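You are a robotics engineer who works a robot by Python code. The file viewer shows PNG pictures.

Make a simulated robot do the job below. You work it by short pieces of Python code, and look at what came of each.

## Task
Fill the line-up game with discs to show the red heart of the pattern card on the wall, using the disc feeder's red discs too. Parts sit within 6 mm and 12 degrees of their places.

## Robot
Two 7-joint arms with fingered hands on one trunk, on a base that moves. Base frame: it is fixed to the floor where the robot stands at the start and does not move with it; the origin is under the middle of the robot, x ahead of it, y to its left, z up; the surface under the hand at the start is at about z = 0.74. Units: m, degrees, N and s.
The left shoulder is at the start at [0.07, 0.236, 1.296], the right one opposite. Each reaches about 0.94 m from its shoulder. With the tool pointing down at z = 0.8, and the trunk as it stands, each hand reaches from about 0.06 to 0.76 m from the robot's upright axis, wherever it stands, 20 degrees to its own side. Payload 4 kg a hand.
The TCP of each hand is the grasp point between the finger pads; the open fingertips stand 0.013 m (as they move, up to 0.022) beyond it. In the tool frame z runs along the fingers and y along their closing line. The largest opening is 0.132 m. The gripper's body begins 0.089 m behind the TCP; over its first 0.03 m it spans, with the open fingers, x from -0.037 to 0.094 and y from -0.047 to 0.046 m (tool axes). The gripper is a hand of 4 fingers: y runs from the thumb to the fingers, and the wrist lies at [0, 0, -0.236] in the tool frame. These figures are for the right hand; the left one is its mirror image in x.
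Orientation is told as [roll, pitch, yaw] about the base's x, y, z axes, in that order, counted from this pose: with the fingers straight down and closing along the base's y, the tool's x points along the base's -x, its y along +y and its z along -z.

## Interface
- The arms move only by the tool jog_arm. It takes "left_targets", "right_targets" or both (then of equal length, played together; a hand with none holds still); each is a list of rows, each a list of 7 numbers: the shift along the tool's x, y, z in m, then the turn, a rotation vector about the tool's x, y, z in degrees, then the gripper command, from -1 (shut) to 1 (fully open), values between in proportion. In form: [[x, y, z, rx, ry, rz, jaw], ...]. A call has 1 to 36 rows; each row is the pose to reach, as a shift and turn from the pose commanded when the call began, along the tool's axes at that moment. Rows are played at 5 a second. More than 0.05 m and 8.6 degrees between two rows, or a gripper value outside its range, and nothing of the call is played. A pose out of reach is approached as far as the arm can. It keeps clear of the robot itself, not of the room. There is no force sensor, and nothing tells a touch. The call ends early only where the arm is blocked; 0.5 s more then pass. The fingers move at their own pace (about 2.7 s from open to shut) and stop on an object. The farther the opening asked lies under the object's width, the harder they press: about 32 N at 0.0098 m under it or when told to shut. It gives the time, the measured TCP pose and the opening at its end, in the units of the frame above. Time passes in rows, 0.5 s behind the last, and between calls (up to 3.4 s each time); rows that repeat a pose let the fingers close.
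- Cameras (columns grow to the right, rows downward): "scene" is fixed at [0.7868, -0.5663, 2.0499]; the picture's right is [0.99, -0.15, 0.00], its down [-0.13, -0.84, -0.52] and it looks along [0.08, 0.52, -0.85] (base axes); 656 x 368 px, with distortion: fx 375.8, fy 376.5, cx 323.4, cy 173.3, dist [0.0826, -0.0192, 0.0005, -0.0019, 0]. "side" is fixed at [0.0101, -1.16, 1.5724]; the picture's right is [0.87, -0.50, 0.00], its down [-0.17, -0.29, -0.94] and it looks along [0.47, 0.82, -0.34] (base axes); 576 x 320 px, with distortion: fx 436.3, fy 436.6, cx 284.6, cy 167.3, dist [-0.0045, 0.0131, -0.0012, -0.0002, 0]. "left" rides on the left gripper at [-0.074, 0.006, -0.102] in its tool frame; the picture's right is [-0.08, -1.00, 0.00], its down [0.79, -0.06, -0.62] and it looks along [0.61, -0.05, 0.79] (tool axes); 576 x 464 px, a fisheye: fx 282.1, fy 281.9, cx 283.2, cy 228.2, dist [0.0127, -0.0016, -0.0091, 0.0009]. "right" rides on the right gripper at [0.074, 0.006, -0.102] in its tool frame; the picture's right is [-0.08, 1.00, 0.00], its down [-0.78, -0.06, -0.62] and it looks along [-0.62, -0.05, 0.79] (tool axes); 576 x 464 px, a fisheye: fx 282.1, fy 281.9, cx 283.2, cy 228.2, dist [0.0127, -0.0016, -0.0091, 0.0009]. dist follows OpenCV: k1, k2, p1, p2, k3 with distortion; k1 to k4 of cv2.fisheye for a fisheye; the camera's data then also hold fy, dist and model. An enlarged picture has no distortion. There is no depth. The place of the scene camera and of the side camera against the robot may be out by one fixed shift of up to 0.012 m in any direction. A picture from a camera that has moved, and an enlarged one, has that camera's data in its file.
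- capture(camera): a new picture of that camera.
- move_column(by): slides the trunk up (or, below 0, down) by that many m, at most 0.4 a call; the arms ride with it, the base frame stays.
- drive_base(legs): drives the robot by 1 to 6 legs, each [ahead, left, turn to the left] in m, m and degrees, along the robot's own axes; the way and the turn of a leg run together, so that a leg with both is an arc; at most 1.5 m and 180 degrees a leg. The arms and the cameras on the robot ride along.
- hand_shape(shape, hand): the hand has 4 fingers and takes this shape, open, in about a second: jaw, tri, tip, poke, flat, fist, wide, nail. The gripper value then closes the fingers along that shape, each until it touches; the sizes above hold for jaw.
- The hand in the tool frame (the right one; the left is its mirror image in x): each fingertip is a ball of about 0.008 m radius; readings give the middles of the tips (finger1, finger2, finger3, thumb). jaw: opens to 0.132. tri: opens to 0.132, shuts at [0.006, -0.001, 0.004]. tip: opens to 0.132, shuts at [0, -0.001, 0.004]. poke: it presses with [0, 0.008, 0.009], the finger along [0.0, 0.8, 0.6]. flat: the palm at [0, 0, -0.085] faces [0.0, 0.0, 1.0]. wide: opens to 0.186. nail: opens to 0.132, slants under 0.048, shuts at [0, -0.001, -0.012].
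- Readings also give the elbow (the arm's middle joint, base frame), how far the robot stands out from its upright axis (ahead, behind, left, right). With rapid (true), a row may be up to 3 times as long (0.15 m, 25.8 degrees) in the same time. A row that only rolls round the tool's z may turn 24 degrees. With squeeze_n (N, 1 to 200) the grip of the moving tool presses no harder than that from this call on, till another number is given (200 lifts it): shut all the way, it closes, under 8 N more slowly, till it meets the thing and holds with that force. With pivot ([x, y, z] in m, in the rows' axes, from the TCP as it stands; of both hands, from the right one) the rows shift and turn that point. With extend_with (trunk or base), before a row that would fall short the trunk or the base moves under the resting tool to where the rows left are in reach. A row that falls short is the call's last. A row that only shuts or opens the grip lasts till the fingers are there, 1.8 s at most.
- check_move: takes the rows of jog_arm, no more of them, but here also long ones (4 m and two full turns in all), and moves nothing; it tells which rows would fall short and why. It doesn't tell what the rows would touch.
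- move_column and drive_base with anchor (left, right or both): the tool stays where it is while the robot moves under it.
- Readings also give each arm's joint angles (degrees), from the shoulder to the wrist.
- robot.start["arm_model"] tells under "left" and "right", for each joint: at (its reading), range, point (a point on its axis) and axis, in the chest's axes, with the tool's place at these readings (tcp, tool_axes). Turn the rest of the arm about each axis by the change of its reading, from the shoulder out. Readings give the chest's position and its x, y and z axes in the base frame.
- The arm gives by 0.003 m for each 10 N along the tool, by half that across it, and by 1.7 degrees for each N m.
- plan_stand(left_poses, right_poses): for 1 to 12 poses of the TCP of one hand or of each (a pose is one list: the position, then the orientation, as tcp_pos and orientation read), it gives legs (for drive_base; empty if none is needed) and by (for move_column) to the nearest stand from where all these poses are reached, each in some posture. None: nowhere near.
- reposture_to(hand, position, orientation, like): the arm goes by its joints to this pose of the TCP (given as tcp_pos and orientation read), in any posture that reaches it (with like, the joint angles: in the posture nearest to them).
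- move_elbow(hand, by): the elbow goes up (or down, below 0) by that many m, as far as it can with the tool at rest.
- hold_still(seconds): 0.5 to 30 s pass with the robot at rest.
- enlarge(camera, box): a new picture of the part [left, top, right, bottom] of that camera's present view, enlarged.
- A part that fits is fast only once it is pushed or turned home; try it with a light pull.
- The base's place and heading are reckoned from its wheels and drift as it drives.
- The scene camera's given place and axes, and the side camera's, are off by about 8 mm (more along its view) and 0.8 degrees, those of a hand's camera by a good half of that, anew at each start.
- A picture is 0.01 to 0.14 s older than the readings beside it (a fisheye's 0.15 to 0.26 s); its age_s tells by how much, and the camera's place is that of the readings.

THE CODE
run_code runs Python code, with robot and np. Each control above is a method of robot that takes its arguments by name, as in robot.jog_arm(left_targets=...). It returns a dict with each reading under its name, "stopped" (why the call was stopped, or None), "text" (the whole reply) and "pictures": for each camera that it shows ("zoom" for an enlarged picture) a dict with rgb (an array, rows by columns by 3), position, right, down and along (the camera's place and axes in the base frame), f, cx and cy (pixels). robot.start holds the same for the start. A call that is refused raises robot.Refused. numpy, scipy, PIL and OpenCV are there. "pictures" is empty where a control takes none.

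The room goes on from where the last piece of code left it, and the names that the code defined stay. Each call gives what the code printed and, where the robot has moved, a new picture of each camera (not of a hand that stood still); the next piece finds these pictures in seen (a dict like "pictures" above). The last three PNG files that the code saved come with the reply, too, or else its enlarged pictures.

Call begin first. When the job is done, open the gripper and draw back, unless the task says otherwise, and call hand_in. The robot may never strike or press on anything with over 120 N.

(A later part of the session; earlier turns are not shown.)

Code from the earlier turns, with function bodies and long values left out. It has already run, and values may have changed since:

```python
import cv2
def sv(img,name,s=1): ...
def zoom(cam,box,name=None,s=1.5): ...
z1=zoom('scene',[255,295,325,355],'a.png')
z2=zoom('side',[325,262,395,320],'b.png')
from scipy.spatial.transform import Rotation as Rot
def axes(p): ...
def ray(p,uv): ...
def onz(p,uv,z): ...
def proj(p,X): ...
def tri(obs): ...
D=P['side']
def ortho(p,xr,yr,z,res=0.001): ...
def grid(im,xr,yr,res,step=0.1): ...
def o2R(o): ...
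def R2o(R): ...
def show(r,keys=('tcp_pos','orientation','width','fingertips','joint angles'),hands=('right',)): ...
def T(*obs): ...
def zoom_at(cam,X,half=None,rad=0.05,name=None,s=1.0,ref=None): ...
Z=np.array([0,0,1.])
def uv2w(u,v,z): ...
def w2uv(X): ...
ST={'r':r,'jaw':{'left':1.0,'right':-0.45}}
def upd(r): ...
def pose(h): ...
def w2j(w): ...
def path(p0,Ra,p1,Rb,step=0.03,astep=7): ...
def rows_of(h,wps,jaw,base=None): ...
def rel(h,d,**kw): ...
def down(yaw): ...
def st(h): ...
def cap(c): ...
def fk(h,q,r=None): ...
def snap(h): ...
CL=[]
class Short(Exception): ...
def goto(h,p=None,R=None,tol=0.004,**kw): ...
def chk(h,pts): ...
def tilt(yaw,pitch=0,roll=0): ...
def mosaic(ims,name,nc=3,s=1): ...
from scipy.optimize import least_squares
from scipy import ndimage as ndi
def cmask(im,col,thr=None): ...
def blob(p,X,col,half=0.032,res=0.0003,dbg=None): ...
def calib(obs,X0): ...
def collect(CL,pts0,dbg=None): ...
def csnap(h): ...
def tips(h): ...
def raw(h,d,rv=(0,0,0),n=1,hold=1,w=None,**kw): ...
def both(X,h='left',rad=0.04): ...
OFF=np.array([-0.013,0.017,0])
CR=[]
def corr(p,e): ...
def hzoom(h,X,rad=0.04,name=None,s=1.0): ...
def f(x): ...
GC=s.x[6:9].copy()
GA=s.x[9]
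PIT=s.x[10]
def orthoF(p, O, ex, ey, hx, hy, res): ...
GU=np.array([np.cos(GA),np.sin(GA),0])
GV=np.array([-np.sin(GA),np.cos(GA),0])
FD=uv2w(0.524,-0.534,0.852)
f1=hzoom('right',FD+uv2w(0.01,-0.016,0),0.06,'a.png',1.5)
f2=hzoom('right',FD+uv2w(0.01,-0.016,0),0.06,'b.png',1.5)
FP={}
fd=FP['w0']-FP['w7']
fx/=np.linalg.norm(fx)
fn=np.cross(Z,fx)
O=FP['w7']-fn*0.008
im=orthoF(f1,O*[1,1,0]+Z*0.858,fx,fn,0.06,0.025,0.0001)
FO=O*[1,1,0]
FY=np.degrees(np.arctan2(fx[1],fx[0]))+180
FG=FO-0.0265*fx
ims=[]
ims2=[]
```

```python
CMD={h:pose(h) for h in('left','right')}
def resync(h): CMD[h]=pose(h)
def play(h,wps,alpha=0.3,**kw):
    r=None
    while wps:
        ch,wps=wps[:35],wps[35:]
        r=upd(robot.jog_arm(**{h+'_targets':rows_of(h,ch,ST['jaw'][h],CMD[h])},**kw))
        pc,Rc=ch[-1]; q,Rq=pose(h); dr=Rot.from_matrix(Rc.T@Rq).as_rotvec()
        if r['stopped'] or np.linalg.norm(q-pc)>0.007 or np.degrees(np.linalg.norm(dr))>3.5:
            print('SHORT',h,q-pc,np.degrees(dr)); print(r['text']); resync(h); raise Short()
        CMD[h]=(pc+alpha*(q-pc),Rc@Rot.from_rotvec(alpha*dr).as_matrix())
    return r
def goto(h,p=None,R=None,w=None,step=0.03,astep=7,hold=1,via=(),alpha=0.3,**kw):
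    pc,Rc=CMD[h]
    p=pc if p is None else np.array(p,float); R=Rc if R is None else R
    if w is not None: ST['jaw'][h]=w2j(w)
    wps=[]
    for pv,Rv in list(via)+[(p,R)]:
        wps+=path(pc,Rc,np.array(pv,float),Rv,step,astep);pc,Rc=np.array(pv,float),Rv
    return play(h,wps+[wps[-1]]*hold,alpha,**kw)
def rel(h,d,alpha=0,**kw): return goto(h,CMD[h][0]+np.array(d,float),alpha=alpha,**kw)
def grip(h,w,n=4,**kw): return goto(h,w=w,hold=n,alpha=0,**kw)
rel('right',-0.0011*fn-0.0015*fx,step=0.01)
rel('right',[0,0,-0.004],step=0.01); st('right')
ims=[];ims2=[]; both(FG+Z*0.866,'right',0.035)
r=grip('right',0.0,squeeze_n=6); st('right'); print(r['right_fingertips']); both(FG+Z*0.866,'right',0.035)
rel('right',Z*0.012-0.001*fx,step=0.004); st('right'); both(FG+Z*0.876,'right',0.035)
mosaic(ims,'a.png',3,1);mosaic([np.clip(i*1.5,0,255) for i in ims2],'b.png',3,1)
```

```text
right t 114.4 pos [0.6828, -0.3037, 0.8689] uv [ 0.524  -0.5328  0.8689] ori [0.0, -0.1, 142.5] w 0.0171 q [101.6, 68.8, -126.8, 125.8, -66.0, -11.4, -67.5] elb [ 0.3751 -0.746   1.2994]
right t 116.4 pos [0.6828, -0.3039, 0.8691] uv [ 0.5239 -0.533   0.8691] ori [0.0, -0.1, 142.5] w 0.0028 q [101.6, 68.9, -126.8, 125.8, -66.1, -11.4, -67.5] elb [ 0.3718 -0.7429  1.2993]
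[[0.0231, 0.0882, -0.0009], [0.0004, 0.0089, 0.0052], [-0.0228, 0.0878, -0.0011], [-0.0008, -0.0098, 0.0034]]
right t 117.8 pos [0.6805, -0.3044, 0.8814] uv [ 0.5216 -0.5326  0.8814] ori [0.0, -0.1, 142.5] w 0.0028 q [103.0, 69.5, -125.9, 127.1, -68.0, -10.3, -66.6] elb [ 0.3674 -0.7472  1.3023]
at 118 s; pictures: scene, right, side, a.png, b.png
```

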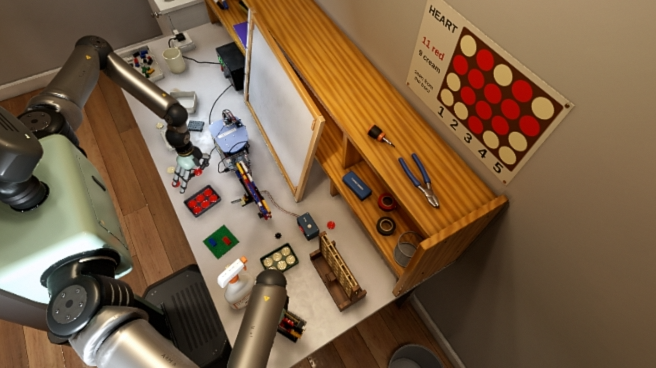

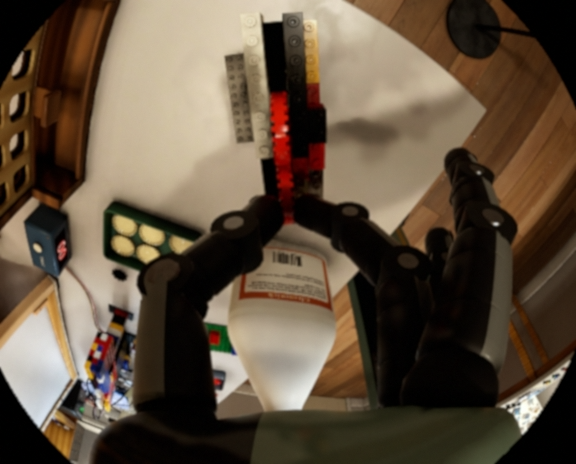

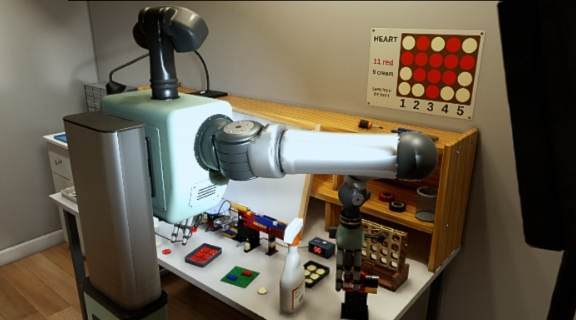

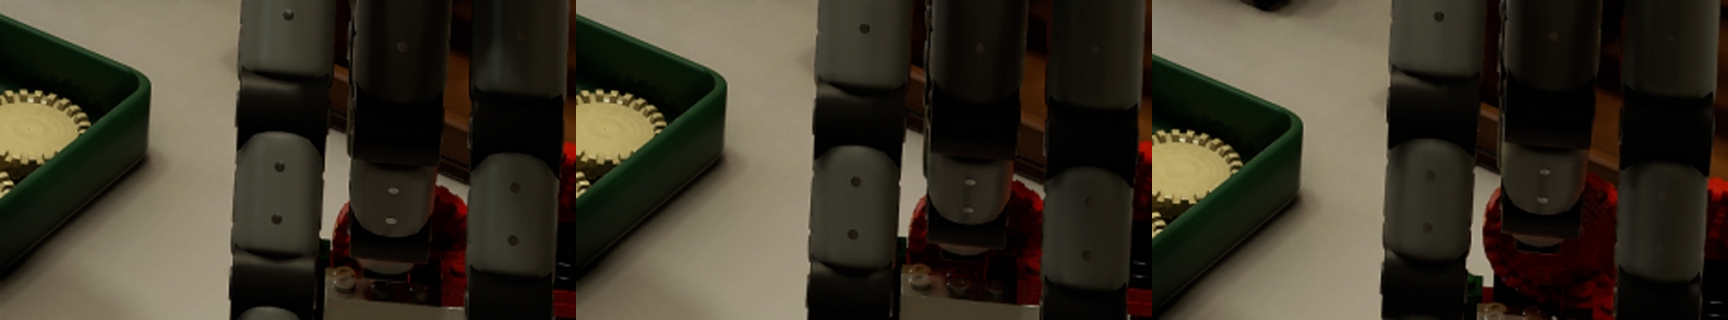

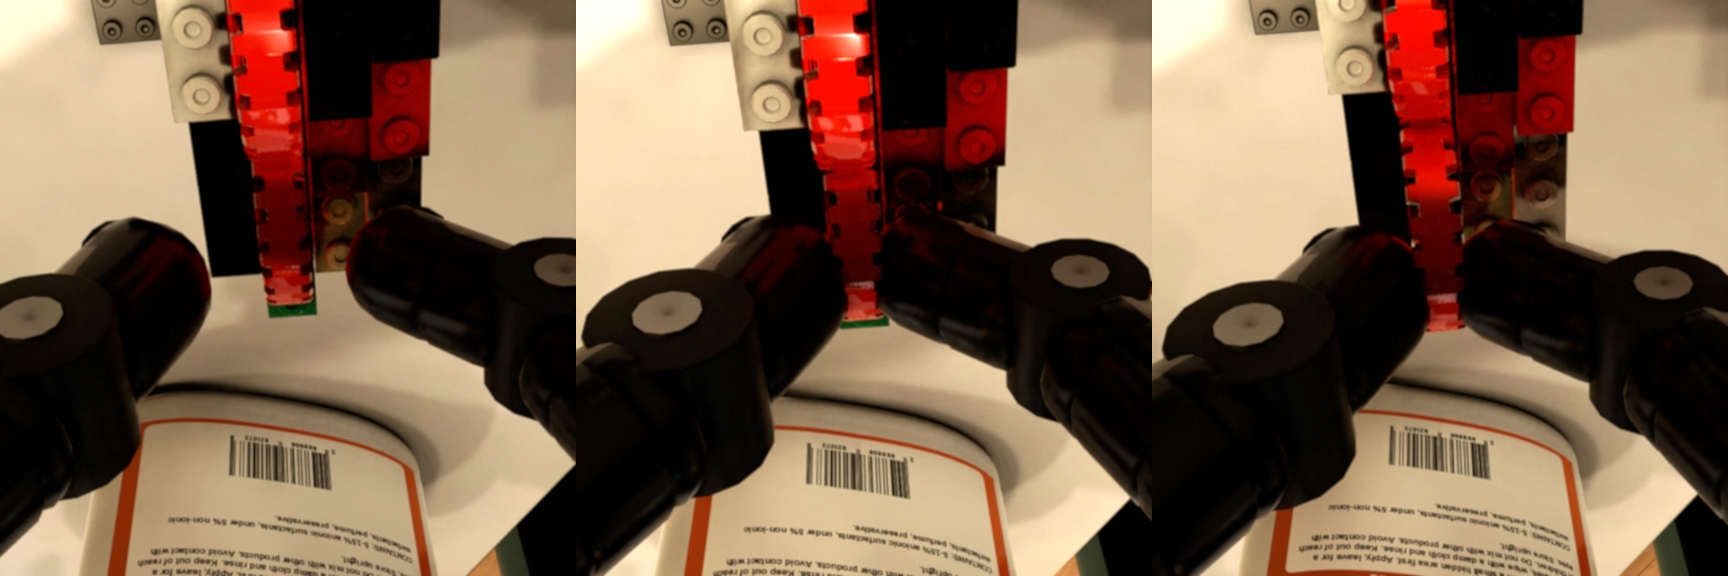

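```python
rel('right',Z*0.024,step=0.004); 
ims=[];ims2=[]; both(FG+Z*0.88,'right',0.05)
rel('right',Z*0.06,step=0.015)
GY=np.degrees(GA)+90
def colpos(k): return GC-GV*PIT*(k-3)
goto('right',uv2w(0.66,-0.5,0.975),down(GY))
goto('right',colpos(3)+Z*0.05,hold=2); st('right'); print(ST['r']['right_fingertips'])
both(colpos(3)+Z*0.02,'right',0.045)
mosaic(ims,'a.png',2,1.3);mosaic([np.clip(i*1.5,0,255) for i in ims2],'b.png',2,1.2)
```

```text
right t 124.0 pos [0.8831, -0.1815, 0.9717] uv [ 0.7551 -0.4925  0.9717] ori [-0.1, 0.3, 111.7] w 0.0028 q [104.8, 38.6, -117.3, 81.4, -73.9, 13.7, -47.8] elb [ 0.5054 -0.6233  1.3533]
[[0.0231, 0.0782, 0.004], [0.0004, 0.0089, 0.0052], [-0.0232, 0.0793, 0.0037], [-0.0008, -0.0098, 0.0034]]
at 124 s; pictures: scene, right, side, a.png, b.png
```

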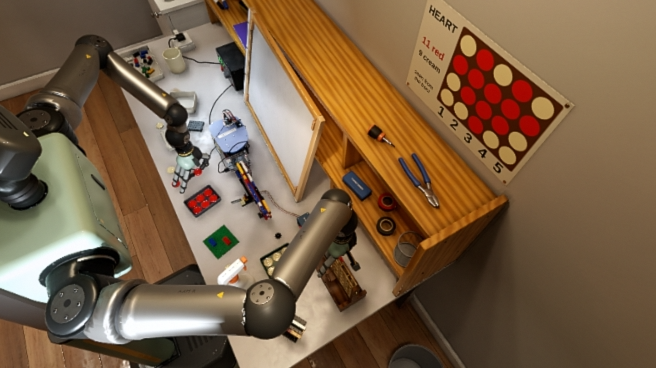

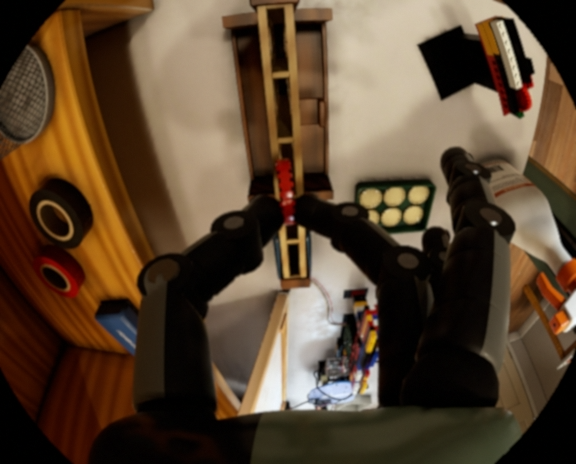

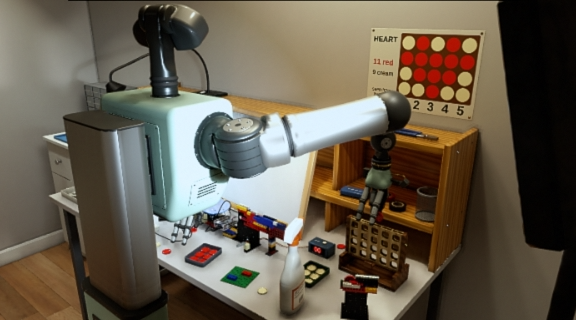

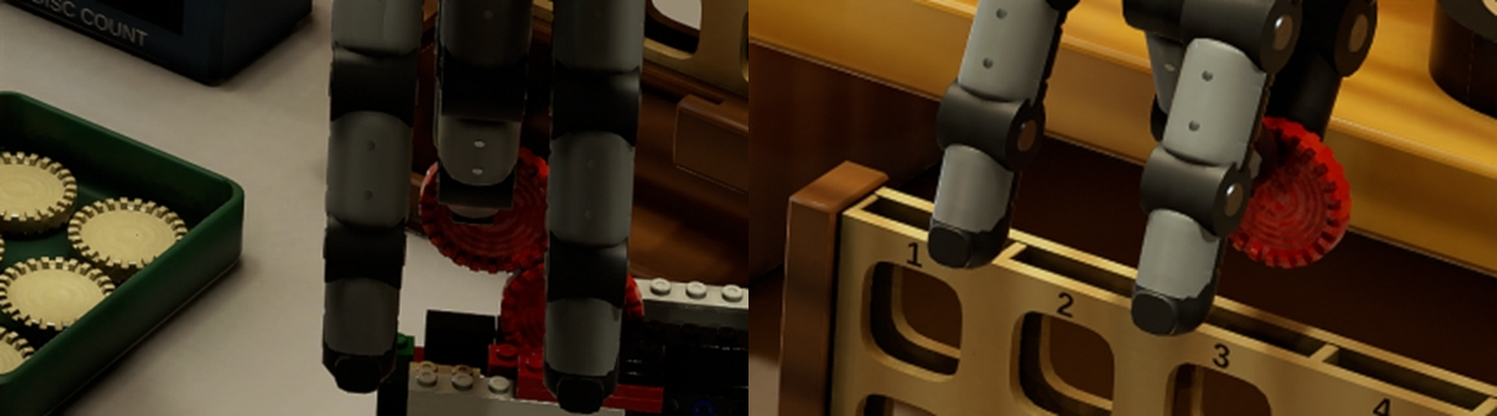

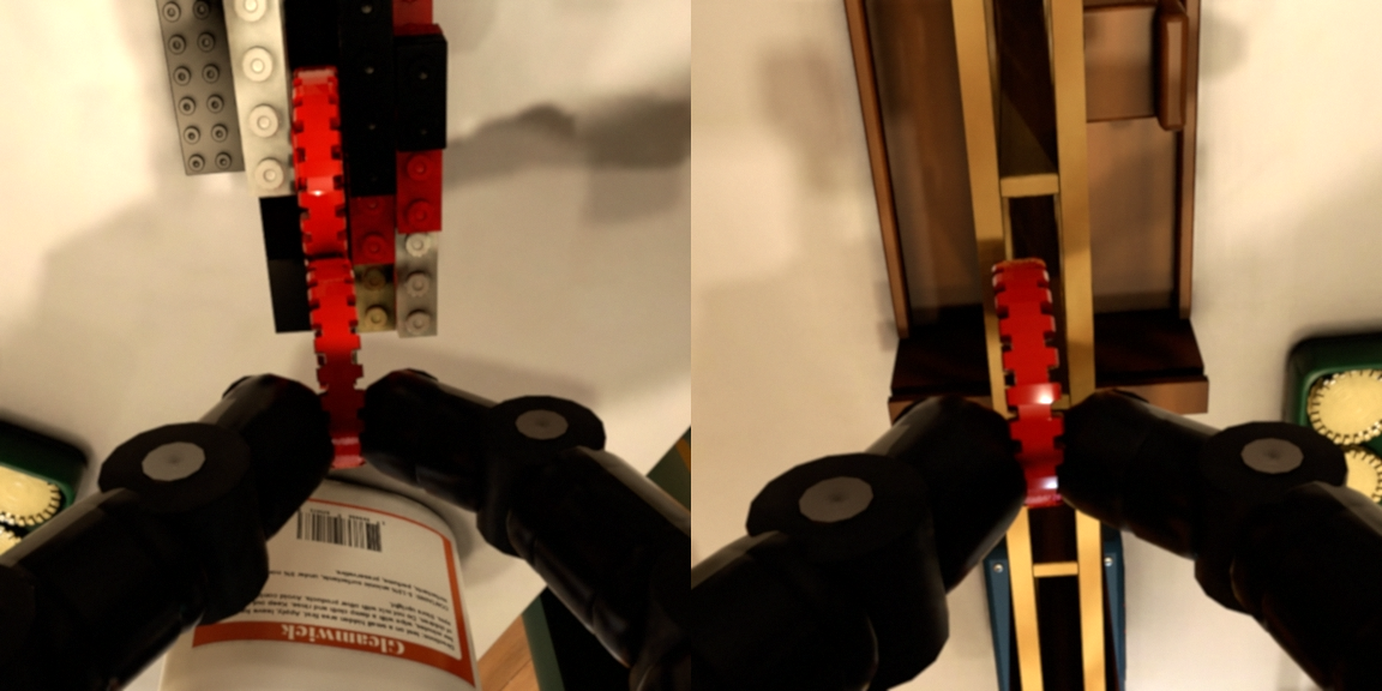

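```python
DR,DH=0.016,0.0033
def toolcam(p,tcp=None,R=None):
    tcp=p['tcp'] if tcp is None else tcp; R=p['R'] if R is None else R
    q=dict(p); q['position']=R.T@(np.array(p['position'])-tcp); q['right'],q['down'],q['along']=(R.T@axes(p)).T; return q
def circ(c,n,k=48):
    n=n/np.linalg.norm(n); a=np.cross(n,[0.3,0.5,0.81]); a/=np.linalg.norm(a); b=np.cross(n,a); t=np.linspace(0,2*np.pi,k,endpoint=False)
    ring=c+DR*(np.cos(t)[:,None]*a+np.sin(t)[:,None]*b); return np.vstack([ring+n*DH,ring-n*DH])
def sil_res(p,c,n,pts):
    uv=proj(p,circ(c,n,72)); t=np.linspace(0,2*np.pi,240,endpoint=False); N=np.c_[np.cos(t),np.sin(t)]
    hs=(uv@N.T).max(0); return ((pts@N.T)-hs).max(1)*np.linalg.norm(c-p['position'])/p['f']
def draw(p,c,n,pts=None,gain=1.5):
    im=np.clip(np.asarray(p['rgb'])*gain,0,255).astype(np.uint8); uv=proj(p,circ(c,n))
    for k in (uv[:48],uv[48:]): cv2.polylines(im,[np.round(k*16).astype(np.int32)],True,(0,255,255),1,cv2.LINE_AA,4)
    if pts is not None:
        for x,y in pts: cv2.circle(im,(int(round(x)),int(round(y))),1,(0,255,0),-1)
    return im
def redpts(p,c):
    f=cv2.GaussianBlur(np.asarray(p['rgb']).astype(np.float32),(0,0),0.7)
    k=((f[...,0]-2.2*np.maximum(f[...,1],f[...,2]))>0)&(f[...,0]>38)
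    uv=proj(p,c); rad=0.026*p['f']/np.linalg.norm(c-p['position'])
    yy,xx=np.mgrid[:k.shape[0],:k.shape[1]]; k&=np.hypot(xx-uv[0],yy-uv[1])<rad
    k=ndi.binary_closing(ndi.binary_opening(k,iterations=1),iterations=4)
    L,n=ndi.label(k); kk=ndi.binary_fill_holes(L==(np.argmax(np.bincount(L.ravel())[1:])+1))
    cnt=cv2.findContours(kk.astype(np.uint8),cv2.RETR_EXTERNAL,cv2.CHAIN_APPROX_NONE)[0][0]; hull=cv2.convexHull(cnt)
    pts=np.array([q[0] for q in cnt if cv2.pointPolygonTest(hull,(float(q[0][0]),float(q[0][1])),True)<1.2],float)
    dark=ndi.binary_dilation(ndi.binary_opening(f.max(2)<22,iterations=7),iterations=5)
    return np.array([q for q in pts if not dark[int(q[1]),int(q[0])]])
def fitdisc(views,c0,n0,sc=(0.005,0.002,0.005),sn=0.12):
    # views: list of (camera in tool frame, pts, sigma of its shift)
    n0=np.array(n0,float); a=np.cross(n0,[0.3,0.5,0.81]); a/=np.linalg.norm(a); b=np.cross(n0,a)
    def un(x): n=n0+x[3]*a+x[4]*b; return x[:3],n/np.linalg.norm(n)
    def f(x):
        c,n=un(x); out=[(c-c0)/np.array(sc),x[3:5]/sn]
        for i,(p,pts,sg) in enumerate(views):
            d=x[5+3*i:8+3*i]; r=sil_res(p,c+d,n,pts)/0.0002; r=np.sign(r)*np.sqrt(2*np.log1p(r*r/2))
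            out+=[r*np.sqrt(25/len(pts)),d/sg]
        return np.concatenate(out)
    res=[]
    for s1,s2 in [(0,0),(.07,0),(-.07,0),(0,.07),(0,-.07)]:
        s=least_squares(f,np.r_[c0,s1,s2,np.zeros(3*len(views))],x_scale=np.r_[[0.001]*3,0.03,0.03,[0.001]*3*len(views)],max_nfev=40); res.append((s.cost,)+un(s.x)+(s.x[5:].reshape(-1,3),))
    return sorted(res,key=lambda t:t[0])
def slot_offset(p,dbg=None,excl=None):
    # offset of the slot's middle line along GU, from the bright wall tops
    res=0.0001; im=orthoF(p,GC,-GV,GU,0.09,0.016,res).astype(np.float32); g=im[...,1]+0.3*im[...,0]
    xs=np.arange(-0.09,0.09,res)+res/2; ys=np.arange(0.016,-0.016,-res)-res/2
    gy=cv2.GaussianBlur(np.log(g+12),(0,0),1.5); gy=np.gradient(gy,axis=0)
    out=[]
    for x0 in np.arange(-0.085,0.0851,0.005):
        sel=np.abs(xs-x0)<0.0025
        if (im[100:220,sel].max(2)==0).any(): continue
        pr=np.median(gy[:,sel],1); offs=np.arange(-0.005,0.005,0.00005)
        I=lambda y: np.interp(-y,-ys,pr)
        e1,e2=-I(offs+0.00425),I(offs-0.00425); sc=np.minimum(e1,e2)*2+0.25*(e1+e2)
        k=np.argmax(sc); out.append((x0,offs[k],min(e1[k],e2[k])))
    out=np.array(out); good=out[out[:,2]>0.04]
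    if len(good)<2: good=out[np.argsort(-out[:,2])[:3]]
    m=np.median(good[:,1]); good=good[np.abs(good[:,1]-m)<0.0008]
    if dbg is not None:
        d=np.clip(im*1.5,0,255).astype(np.uint8)
        for x0,o,_ in good: cv2.circle(d,(int((x0+0.09)/res),int((0.016-o)/res)),4,(0,255,0),-1)
        dbg.append(d)
    return good
z=hzoom('right',pose('right')[0]-Z*0.02,0.055); zt=toolcam(z)
c0=np.array([0.006,-0.0005,0.012]); pts=redpts(zt,c0)
fs=fitdisc([(zt,pts,1e-5)],c0,[0,1,0])
for f_ in fs: print(f_[:3])
sv(draw(zt,fs[0][1],fs[0][2],pts),'a.png',1.6)
dbg=[];print(slot_offset(z,dbg)); sv(dbg[0],'b.png',0.8)
```

```text
(np.float64(9.599410403756785), array([ 0.008 , -0.0004,  0.0154]), array([0.0205, 0.9973, 0.0702]))
(np.float64(9.6007904697452), array([ 0.008 , -0.0004,  0.0154]), array([0.0205, 0.9973, 0.0702]))
(np.float64(9.600865305539479), array([ 0.008 , -0.0004,  0.0154]), array([0.0204, 0.9973, 0.0702]))
(np.float64(10.902625061387361), array([0.0083, 0.0005, 0.015 ]), array([0.0831, 0.9957, 0.0406]))
(np.float64(15.052771300950795), array([0.01  , 0.0007, 0.011 ]), array([0.1011, 0.9933, 0.0553]))
[[-0.085   0.0002  0.2039]
 [-0.075   0.0001  0.2015]
 [-0.07    0.      0.2086]
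 [-0.065  -0.      0.2068]
 [-0.06   -0.0001  0.2   ]
 [-0.05   -0.0002  0.2286]
 [-0.045  -0.0002  0.2377]
 [ 0.015  -0.0005  0.0705]
 [ 0.025  -0.0009  0.2176]
 [ 0.03   -0.0009  0.1327]
 [ 0.035  -0.0008  0.0927]
 [ 0.04   -0.0008  0.0741]]
at 124 s; pictures: a.png, b.png
```

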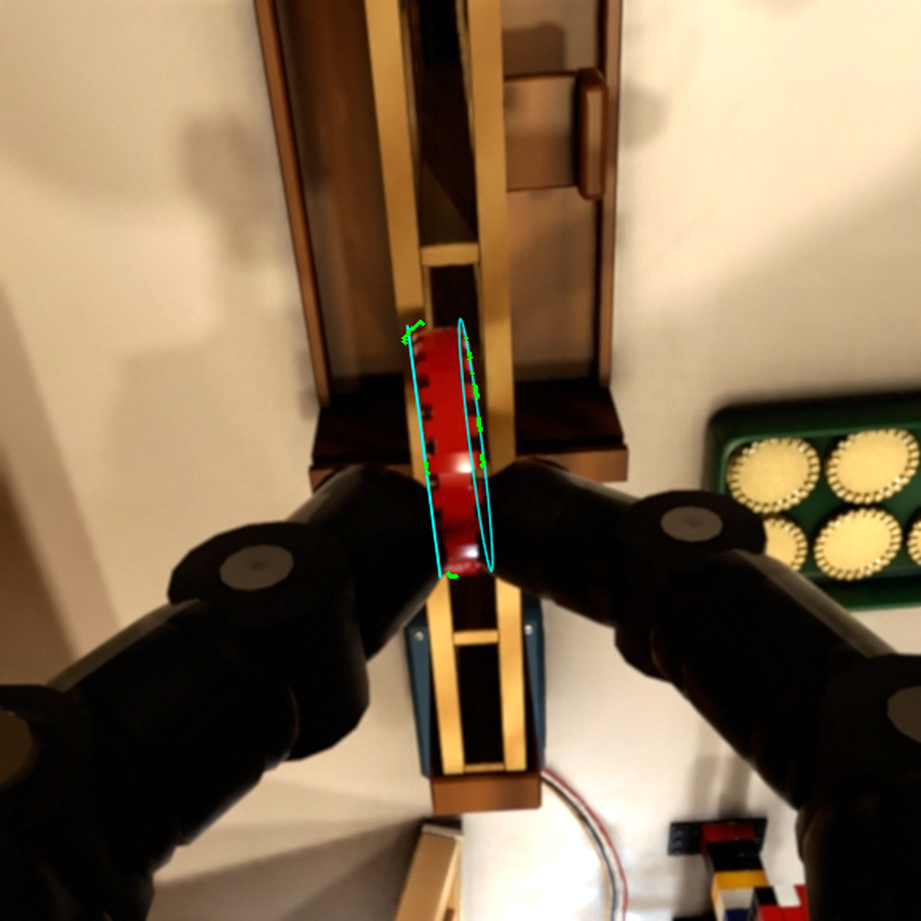

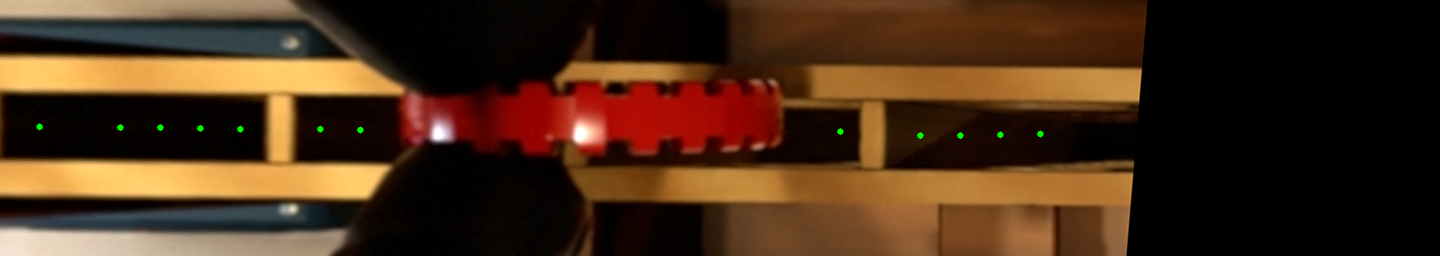

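```python
def align_R(n):
    y=np.array([0,1.,0]); n=n*np.sign(n[1]); ax=np.cross(n,y); s=np.linalg.norm(ax)
    return down(GY)@Rot.from_rotvec(ax/max(s,1e-9)*np.arcsin(s)).as_matrix()
def slot_err(z,c,k,dbg=None):
    g=slot_offset(z,dbg); x=PIT*(k-3)
    w=1/(0.03+np.abs(g[:,0]-x))
    A=np.vstack([np.c_[w,w*(g[:,0]-x)],[0,0.35]]); co=np.linalg.lstsq(A,np.r_[w*g[:,1],0],rcond=None)[0]
    cw=z['tcp']+z['R']@c-colpos(k)
    return np.array([cw@GU-co[0],cw@GV,cw[2]-DR]),co,len(g)
def hover(k,c,n,gap=0.004,it=4):
    R=align_R(n); goto('right',colpos(k)+Z*(gap+DR)-R@c,R,step=0.012,hold=2)
    for i in range(it):
        z=hzoom('right',pose('right')[0]-Z*0.02,0.055); e,co,ng=slot_err(z,c,k); print('  err u,v,gap',e,'slot',co,ng)
        if abs(e[0])<0.0003 and abs(e[1])<0.0012: break
        if i<it-1: rel('right',-GU*e[0]-GV*e[1]*0.7,hold=1)
    return z,e
cH,nH=fs[0][1],fs[0][2]
z,e=hover(3,cH,nH); zt=toolcam(z); pts=redpts(zt,cH); fs=fitdisc([(zt,pts,1e-5)],cH,nH); print(fs[0][:3])
sv(draw(zt,cH,nH,pts),'a.png',1.5)
sv(np.clip(zoom_at('side',colpos(3)-OFF+Z*0.005,rad=0.035,ref=D)['rgb']*1.5,0,255),'b.png',1.5)
```

```text
err u,v,gap [0.0002 0.0019 0.0048] slot [ 0.0002 -0.0059] 12
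  err u,v,gap [ 0.0028 -0.0005  0.0047] slot [-0.0016 -0.0038] 11
  err u,v,gap [-0.0033 -0.0004  0.0052] slot [ 0.0002 -0.0053] 14
  err u,v,gap [-0.001   0.0002  0.0039] slot [ 0.0013 -0.0042] 14
(np.float64(7.535254464127606), array([ 0.004 , -0.0003,  0.0195]), array([0.0178, 0.9982, 0.0567]))
at 127 s; pictures: scene, right, side, a.png, b.png
```

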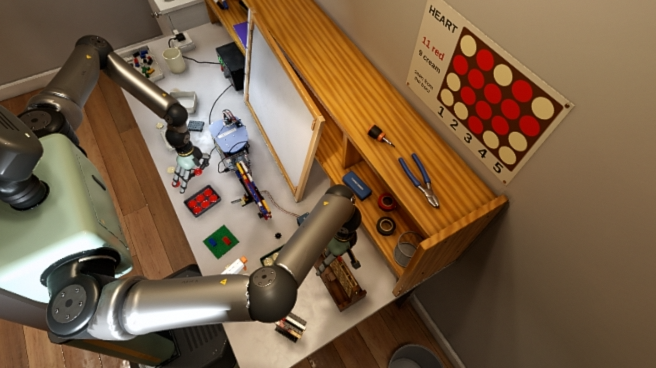

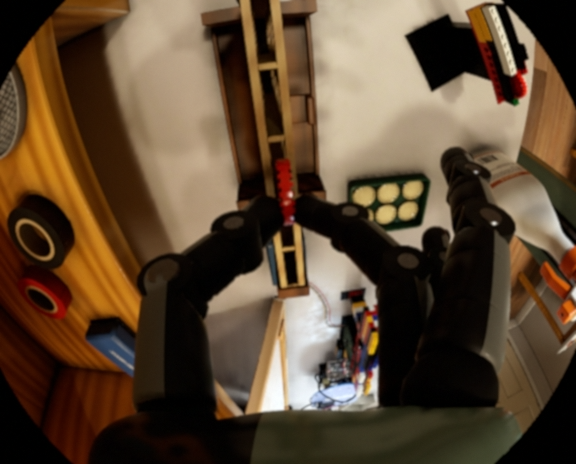

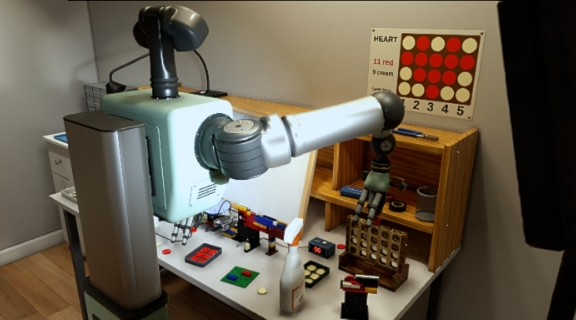

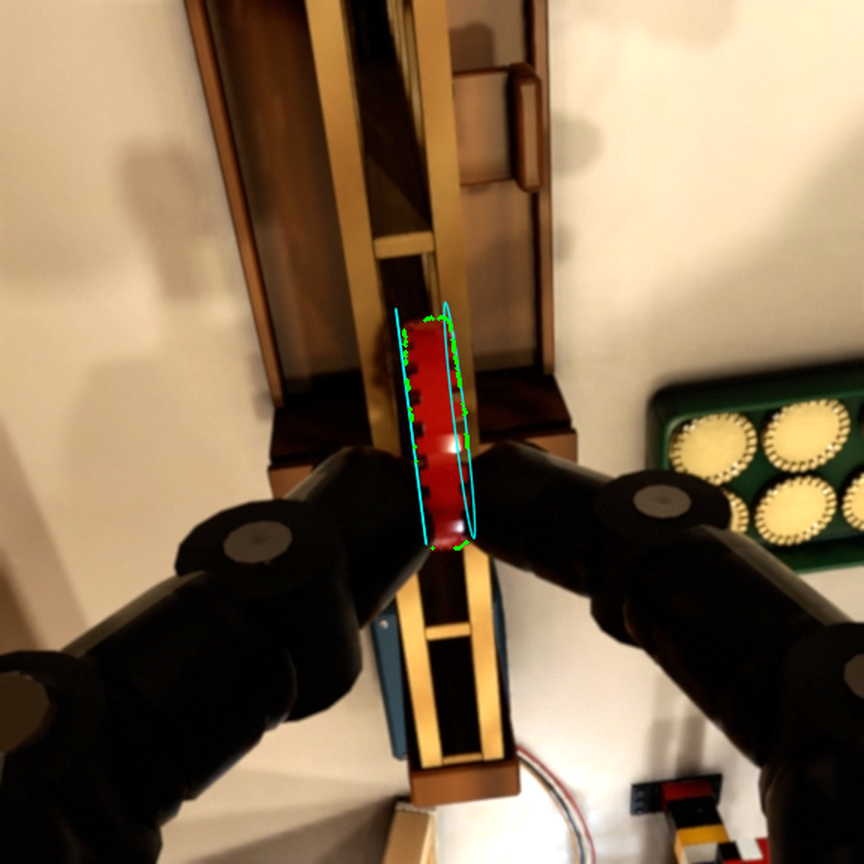

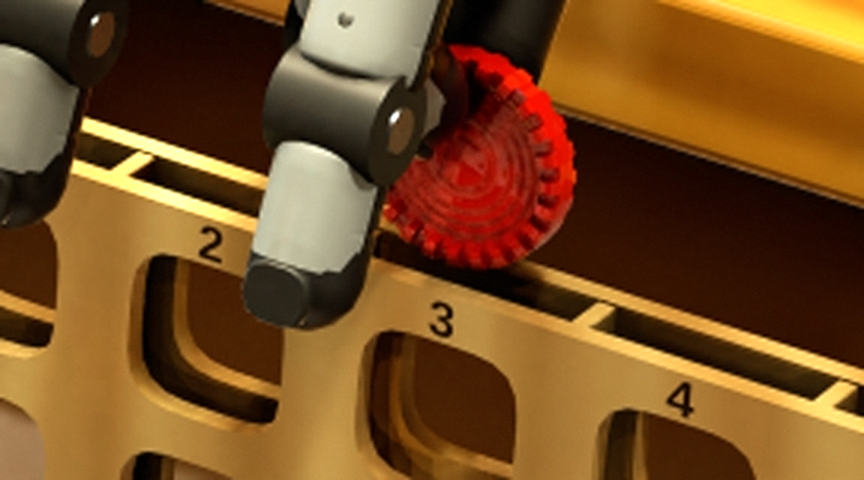

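```python
def meas(k=3,c=None):
    z=hzoom('right',pose('right')[0]-Z*0.02,0.055); e,co,ng=slot_err(z,cH if c is None else c,k); print('  t',ST['r']['time_s'],'err',e,'slot',co,ng,'tcp',w2uv(z['tcp']),'cmd',w2uv(CMD['right'][0]),z['age_s'],ST['r']['right_joint angles']); return z,e
rel('right',Z*0.003)
for i in range(6):
    meas(); upd(robot.hold_still(seconds=0.5))
print('move');rel('right',GU*0.001)
for i in range(4):
    meas(); upd(robot.hold_still(seconds=0.5))
print('zero move');rel('right',GU*0.0)
for i in range(3):
    meas(); upd(robot.hold_still(seconds=0.5))
```

```text
t 127.7 err [ 0.0012 -0.0004  0.0073] slot [-0.0007 -0.0033] 16 tcp [ 0.7562 -0.4865  0.9603] cmd [ 0.7562 -0.4864  0.9603] 0.219 [104.3, 34.0, -120.3, 75.5, -74.4, 19.2, -48.7]
  t 128.2 err [ 0.0009 -0.0003  0.0072] slot [-0.0005 -0.0029] 11 tcp [ 0.7561 -0.4865  0.9602] cmd [ 0.7562 -0.4864  0.9603] 0.197 [104.3, 34.0, -120.3, 75.5, -74.4, 19.2, -48.7]
  t 128.7 err [ 0.001  -0.0003  0.0072] slot [-0.0006 -0.0031] 12 tcp [ 0.7561 -0.4865  0.9602] cmd [ 0.7562 -0.4864  0.9603] 0.208 [104.3, 34.0, -120.3, 75.5, -74.4, 19.2, -48.7]
  t 129.2 err [ 0.001  -0.0002  0.0073] slot [-0.0005 -0.0029] 13 tcp [ 0.7562 -0.4864  0.9603] cmd [ 0.7562 -0.4864  0.9603] 0.219 [104.3, 34.0, -120.3, 75.5, -74.4, 19.2, -48.7]
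  t 129.8 err [ 0.001  -0.0003  0.0073] slot [-0.0006 -0.0031] 13 tcp [ 0.7561 -0.4865  0.9603] cmd [ 0.7562 -0.4864  0.9603] 0.197 [104.3, 34.0, -120.3, 75.5, -74.4, 19.2, -48.7]
  t 130.3 err [ 0.001  -0.0003  0.0073] slot [-0.0006 -0.0031] 12 tcp [ 0.7561 -0.4865  0.9603] cmd [ 0.7562 -0.4864  0.9603] 0.208 [104.3, 34.0, -120.3, 75.5, -74.4, 19.2, -48.7]
move
  t 131.2 err [ 0.0009 -0.0003  0.0073] slot [-0.0005 -0.0027] 11 tcp [ 0.7561 -0.4865  0.9603] cmd [ 0.7572 -0.4864  0.9603] 0.226 [104.3, 34.0, -120.3, 75.5, -74.4, 19.2, -48.7]
  t 131.7 err [ 0.0009 -0.0003  0.0073] slot [-0.0005 -0.0034] 12 tcp [ 0.7561 -0.4865  0.9603] cmd [ 0.7572 -0.4864  0.9603] 0.204 [104.3, 34.0, -120.3, 75.5, -74.4, 19.2, -48.7]
  t 132.2 err [ 0.001  -0.0003  0.0073] slot [-0.0005 -0.0034] 10 tcp [ 0.7561 -0.4865  0.9603] cmd [ 0.7572 -0.4864  0.9603] 0.215 [104.3, 34.0, -120.3, 75.5, -74.4, 19.2, -48.7]
  t 132.7 err [ 0.0009 -0.0003  0.0073] slot [-0.0005 -0.0029] 13 tcp [ 0.7561 -0.4865  0.9603] cmd [ 0.7572 -0.4864  0.9603] 0.226 [104.3, 34.0, -120.3, 75.5, -74.4, 19.2, -48.7]
zero move
  t 133.7 err [ 0.001  -0.0003  0.0073] slot [-0.0006 -0.0029] 10 tcp [ 0.7561 -0.4865  0.9603] cmd [ 0.7572 -0.4864  0.9603] 0.199 [104.3, 34.0, -120.3, 75.5, -74.4, 19.2, -48.7]
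  t 134.2 err [ 0.001  -0.0003  0.0073] slot [-0.0006 -0.0029] 13 tcp [ 0.7561 -0.4865  0.9603] cmd [ 0.7572 -0.4864  0.9603] 0.21 [104.3, 34.0, -120.3, 75.5, -74.4, 19.2, -48.7]
  t 134.7 err [ 0.001  -0.0003  0.0073] slot [-0.0006 -0.003 ] 12 tcp [ 0.7561 -0.4865  0.9603] cmd [ 0.7572 -0.4864  0.9603] 0.221 [104.3, 34.0, -120.3, 75.5, -74.4, 19.2, -48.7]
at 135 s; pictures: scene, right, side, 286_zoom.png, 289_zoom.png, 292_zoom.png
```

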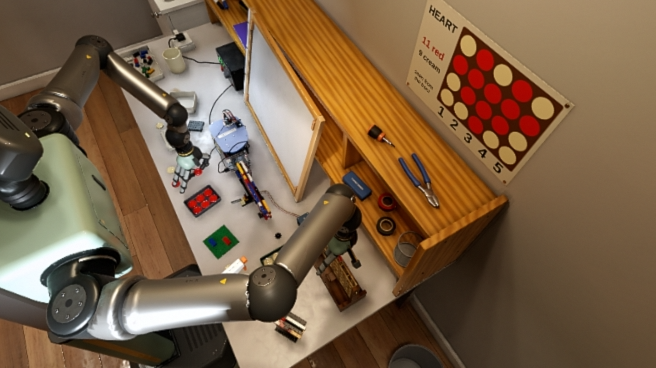

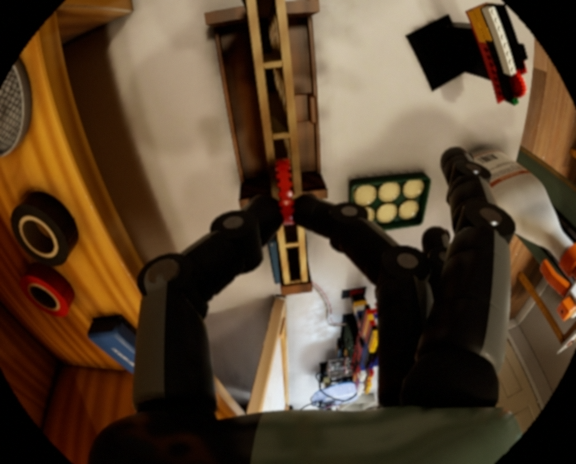

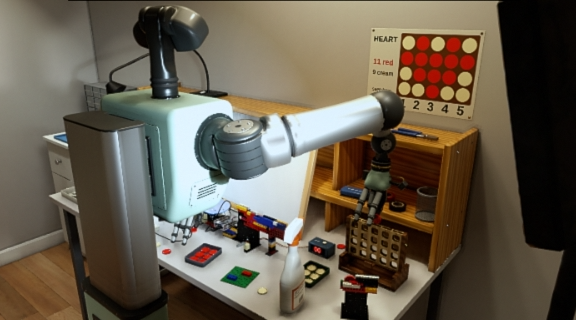

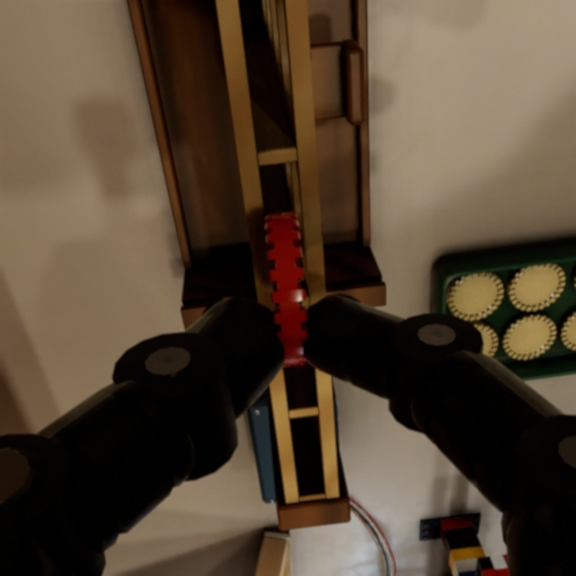

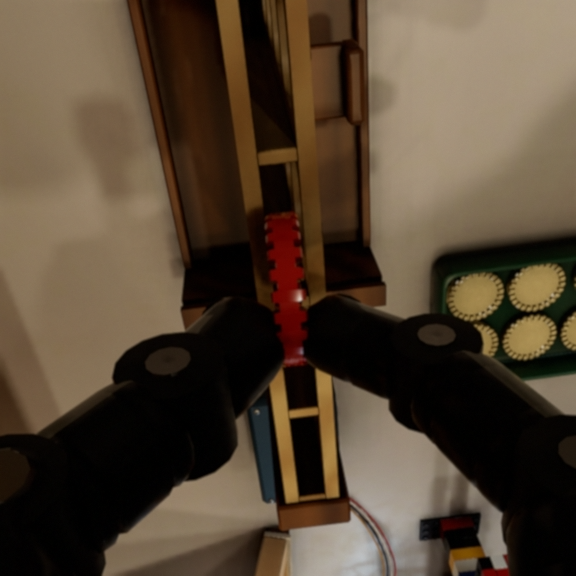

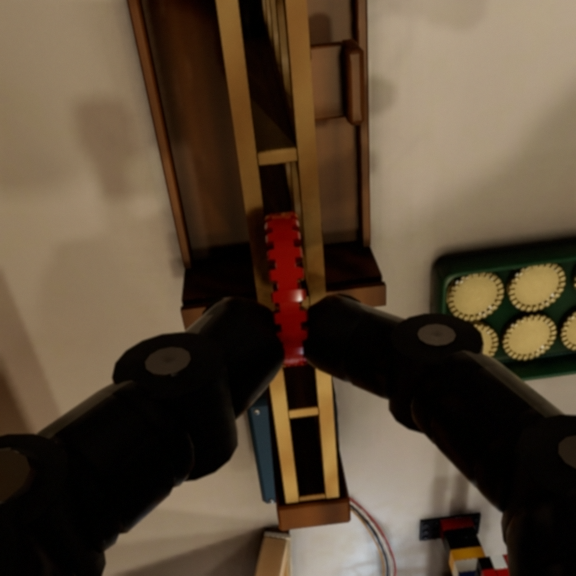

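```python
def meas(k=3,c=None):
    z=hzoom('right',pose('right')[0]-Z*0.02,0.055); e,co,ng=slot_err(z,cH if c is None else c,k); print('  err',e*1000,'slot %.1f'%(co[0]*1000),'tcp-cmd',w2uv(z['tcp']-CMD['right'][0])*1000,'cmd',w2uv(CMD['right'][0])); return z,e
for rep in range(2):
    print('up');rel('right',Z*0.02); meas()
    for i in range(5):
        rel('right',-Z*0.004); meas()
print('lateral')
for d in [-1,-1,-1,-1,-1,1,1,1,1,1]:
    rel('right',GU*0.001*d); meas()
sv(np.zeros((8,8,3)),'a.png')
```

```text
up
  err [-2.169   0.6975 27.3699] slot 1.4 tcp-cmd [-2.3183  0.9175  0.0846] cmd [ 0.7572 -0.4864  0.9803]
  err [ 0.1451  0.7079 25.0851] slot -0.5 tcp-cmd [-1.8728  0.957   1.7846] cmd [ 0.7572 -0.4864  0.9763]
  err [ 0.6028  0.9698 19.3851] slot -0.0 tcp-cmd [-0.9086  1.222   0.0846] cmd [ 0.7572 -0.4864  0.9723]
  err [-0.2663 -0.2178 15.3851] slot 0.6 tcp-cmd [-1.1623  0.0322  0.0846] cmd [ 0.7572 -0.4864  0.9683]
  err [-0.0043  1.861  12.1851] slot 0.5 tcp-cmd [-0.9876  2.113   0.8846] cmd [ 0.7572 -0.4864  0.9643]
  err [0.3553 0.4503 7.6851] slot 0.4 tcp-cmd [-0.683   0.7032  0.3846] cmd [ 0.7572 -0.4864  0.9603]
up
  err [-0.373   1.1251 29.671 ] slot 0.9 tcp-cmd [-0.965   1.3517  2.3846] cmd [ 0.7572 -0.4864  0.9803]
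  err [ 0.5756  0.5879 24.371 ] slot -0.0 tcp-cmd [-0.9622  0.8132  1.0846] cmd [ 0.7572 -0.4864  0.9763]
  err [ 1.2733  0.1972 19.871 ] slot -1.1 tcp-cmd [-1.3315  0.4213  0.5846] cmd [ 0.7572 -0.4864  0.9723]
  err [ 2.416  -0.5048 15.871 ] slot -0.5 tcp-cmd [ 0.4363 -0.2751  0.5846] cmd [ 0.7572 -0.4864  0.9683]
  err [-0.1726 -1.7159 11.771 ] slot -0.6 tcp-cmd [-2.1942 -1.4959  0.4846] cmd [ 0.7572 -0.4864  0.9643]
  err [ 0.4406 -0.619   7.571 ] slot 0.1 tcp-cmd [-0.9001 -0.3935  0.2846] cmd [ 0.7572 -0.4864  0.9603]
lateral
  err [ 0.8173 -0.9344  7.771 ] slot -0.8 tcp-cmd [-0.4555 -0.7089  0.4846] cmd [ 0.7562 -0.4864  0.9603]
  err [-0.4055 -0.1398  7.171 ] slot -0.8 tcp-cmd [-0.6482  0.0865 -0.1154] cmd [ 0.7552 -0.4864  0.9603]
  err [-1.4333  0.991   8.371 ] slot -0.7 tcp-cmd [-0.6012  1.2175  1.0846] cmd [ 0.7542 -0.4864  0.9603]
  err [-0.627   0.4144  6.471 ] slot -1.9 tcp-cmd [-0.0438  0.6427 -0.8154] cmd [ 0.7532 -0.4864  0.9603]
  err [-2.4593  0.2185  6.884 ] slot -1.6 tcp-cmd [-0.5099  0.471  -0.4154] cmd [ 0.7522 -0.4864  0.9603]
  err [-5.4272 -0.2475  6.8559] slot 1.6 tcp-cmd [-1.2843 -0.0509 -0.4154] cmd [ 0.7532 -0.4864  0.9603]
  err [-3.3932  0.0472  7.2699] slot 1.8 tcp-cmd [-0.1134  0.273  -0.0154] cmd [ 0.7542 -0.4864  0.9603]
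  err [-2.1209  0.0255  7.1699] slot 0.3 tcp-cmd [-1.3361  0.25   -0.1154] cmd [ 0.7552 -0.4864  0.9603]
  err [-1.3511  0.6032  7.7699] slot 0.5 tcp-cmd [-1.3549  0.8276  0.4846] cmd [ 0.7562 -0.4864  0.9603]
  err [-0.4785  0.5842  7.6699] slot -0.6 tcp-cmd [-2.5777  0.8047  0.3846] cmd [ 0.7572 -0.4864  0.9603]
at 148 s; pictures: scene, side, a.png
```

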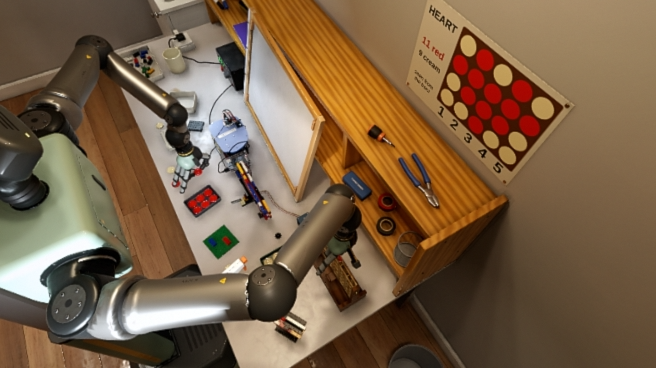

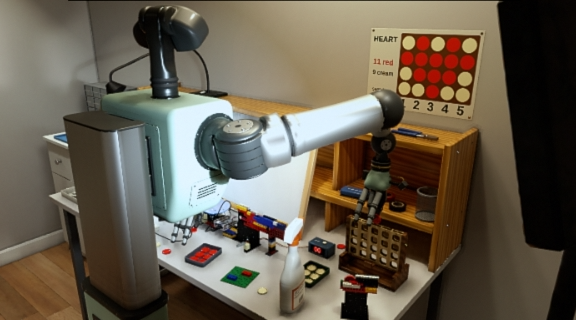

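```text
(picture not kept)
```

```python
rel('right',Z*0.002)
print(ST['r']['right_tcp_pos'],ST['r']['right_orientation'])
for i in range(3):
    r=robot.capture(camera='right'); p=r['pictures']['right']; tp,Rp=pose('right')
    print(list(r.keys())[:6],r.get('right_tcp_pos'),Rp.T@(p['position']-tp),(Rp.T@axes(p)).ravel())
    r=robot.enlarge(camera='right',box=[180,80,380,280]); p=r['pictures']['zoom']
    print(list(r.keys())[:6],r.get('right_tcp_pos'),Rp.T@(p['position']-tp),(Rp.T@axes(p)).ravel(),p['f'],p['cx'],p['cy'])
for h,C in(('right',CR),('left',CL)):
    ps=np.array([c['R'].T@(c['position']-c['tcp']) for c in C]); print(ps*1000)
sv(np.zeros((8,8,3)),'a.png')
```

```text
[0.8819, -0.1751, 0.9629] [3.9, 0.3, 110.8]
['stopped', 'text', 'taken', 'pictures'] None [ 0.0748  0.0042 -0.1016] [-0.0777 -0.785  -0.6147  0.997  -0.0628 -0.0457 -0.0027 -0.6163  0.7875]
['stopped', 'text', '2.50 times; it has an f, cx and cy of its own', 'pictures'] None [ 0.0748  0.0042 -0.1016] [-0.0777 -0.785  -0.6147  0.997  -0.0628 -0.0457 -0.0027 -0.6163  0.7875] 704.2 298.0 433.5
['stopped', 'text', 'taken', 'pictures'] None [ 0.0748  0.0042 -0.1016] [-0.0777 -0.785  -0.6147  0.997  -0.0628 -0.0457 -0.0027 -0.6163  0.7875]
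['stopped', 'text', '2.50 times; it has an f, cx and cy of its own', 'pictures'] None [ 0.0748  0.0042 -0.1016] [-0.0777 -0.785  -0.6147  0.997  -0.0628 -0.0457 -0.0027 -0.6163  0.7875] 704.2 298.0 433.5
['stopped', 'text', 'taken', 'pictures'] None [ 0.0748  0.0042 -0.1016] [-0.0777 -0.785  -0.6147  0.997  -0.0628 -0.0457 -0.0027 -0.6163  0.7875]
['stopped', 'text', '2.50 times; it has an f, cx and cy of its own', 'pictures'] None [ 0.0748  0.0042 -0.1016] [-0.0777 -0.785  -0.6147  0.997  -0.0628 -0.0457 -0.0027 -0.6163  0.7875] 704.2 298.0 433.5
[[  73.6188    6.219  -100.8717]
 [  72.9127    4.414  -101.6196]
 [  74.5885    6.7681 -102.6978]
 [  75.8312    6.5276 -102.3566]
 [  74.8207    4.3537 -102.4621]
 [  74.9119    6.3932 -101.9807]
 [  74.789     5.754  -103.2734]]
[[ -74.34      4.5141 -101.5299]
 [ -74.027     6.0302 -101.1089]
 [ -74.2966    4.7194 -100.8171]
 [ -72.4017    5.1059 -101.5095]
 [ -76.1976    5.5681 -100.1122]
 [ -74.3932    7.2275 -101.0558]
 [ -74.7264    4.1098  -99.6469]
 [ -74.9205    4.9126 -100.5569]
 [ -73.6849    6.347  -100.7969]
 [ -73.7866    5.7616 -100.7186]]
at 148 s; pictures: scene, side, a.png
```

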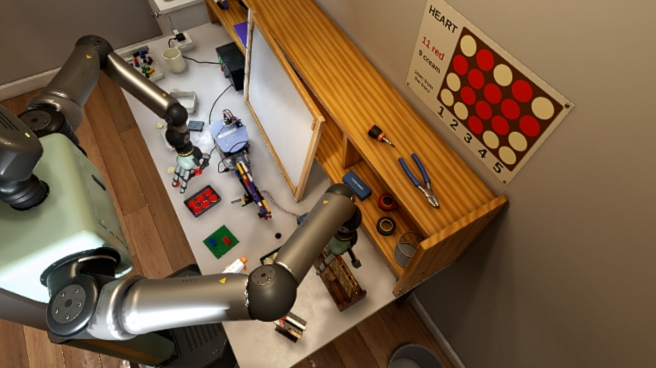

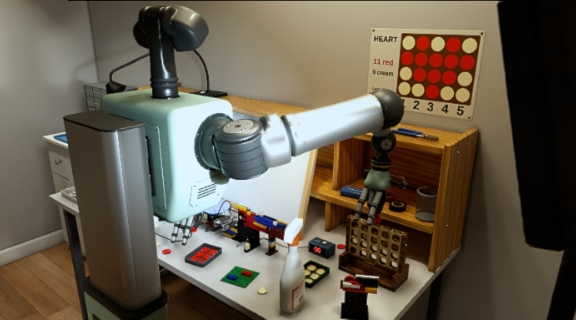

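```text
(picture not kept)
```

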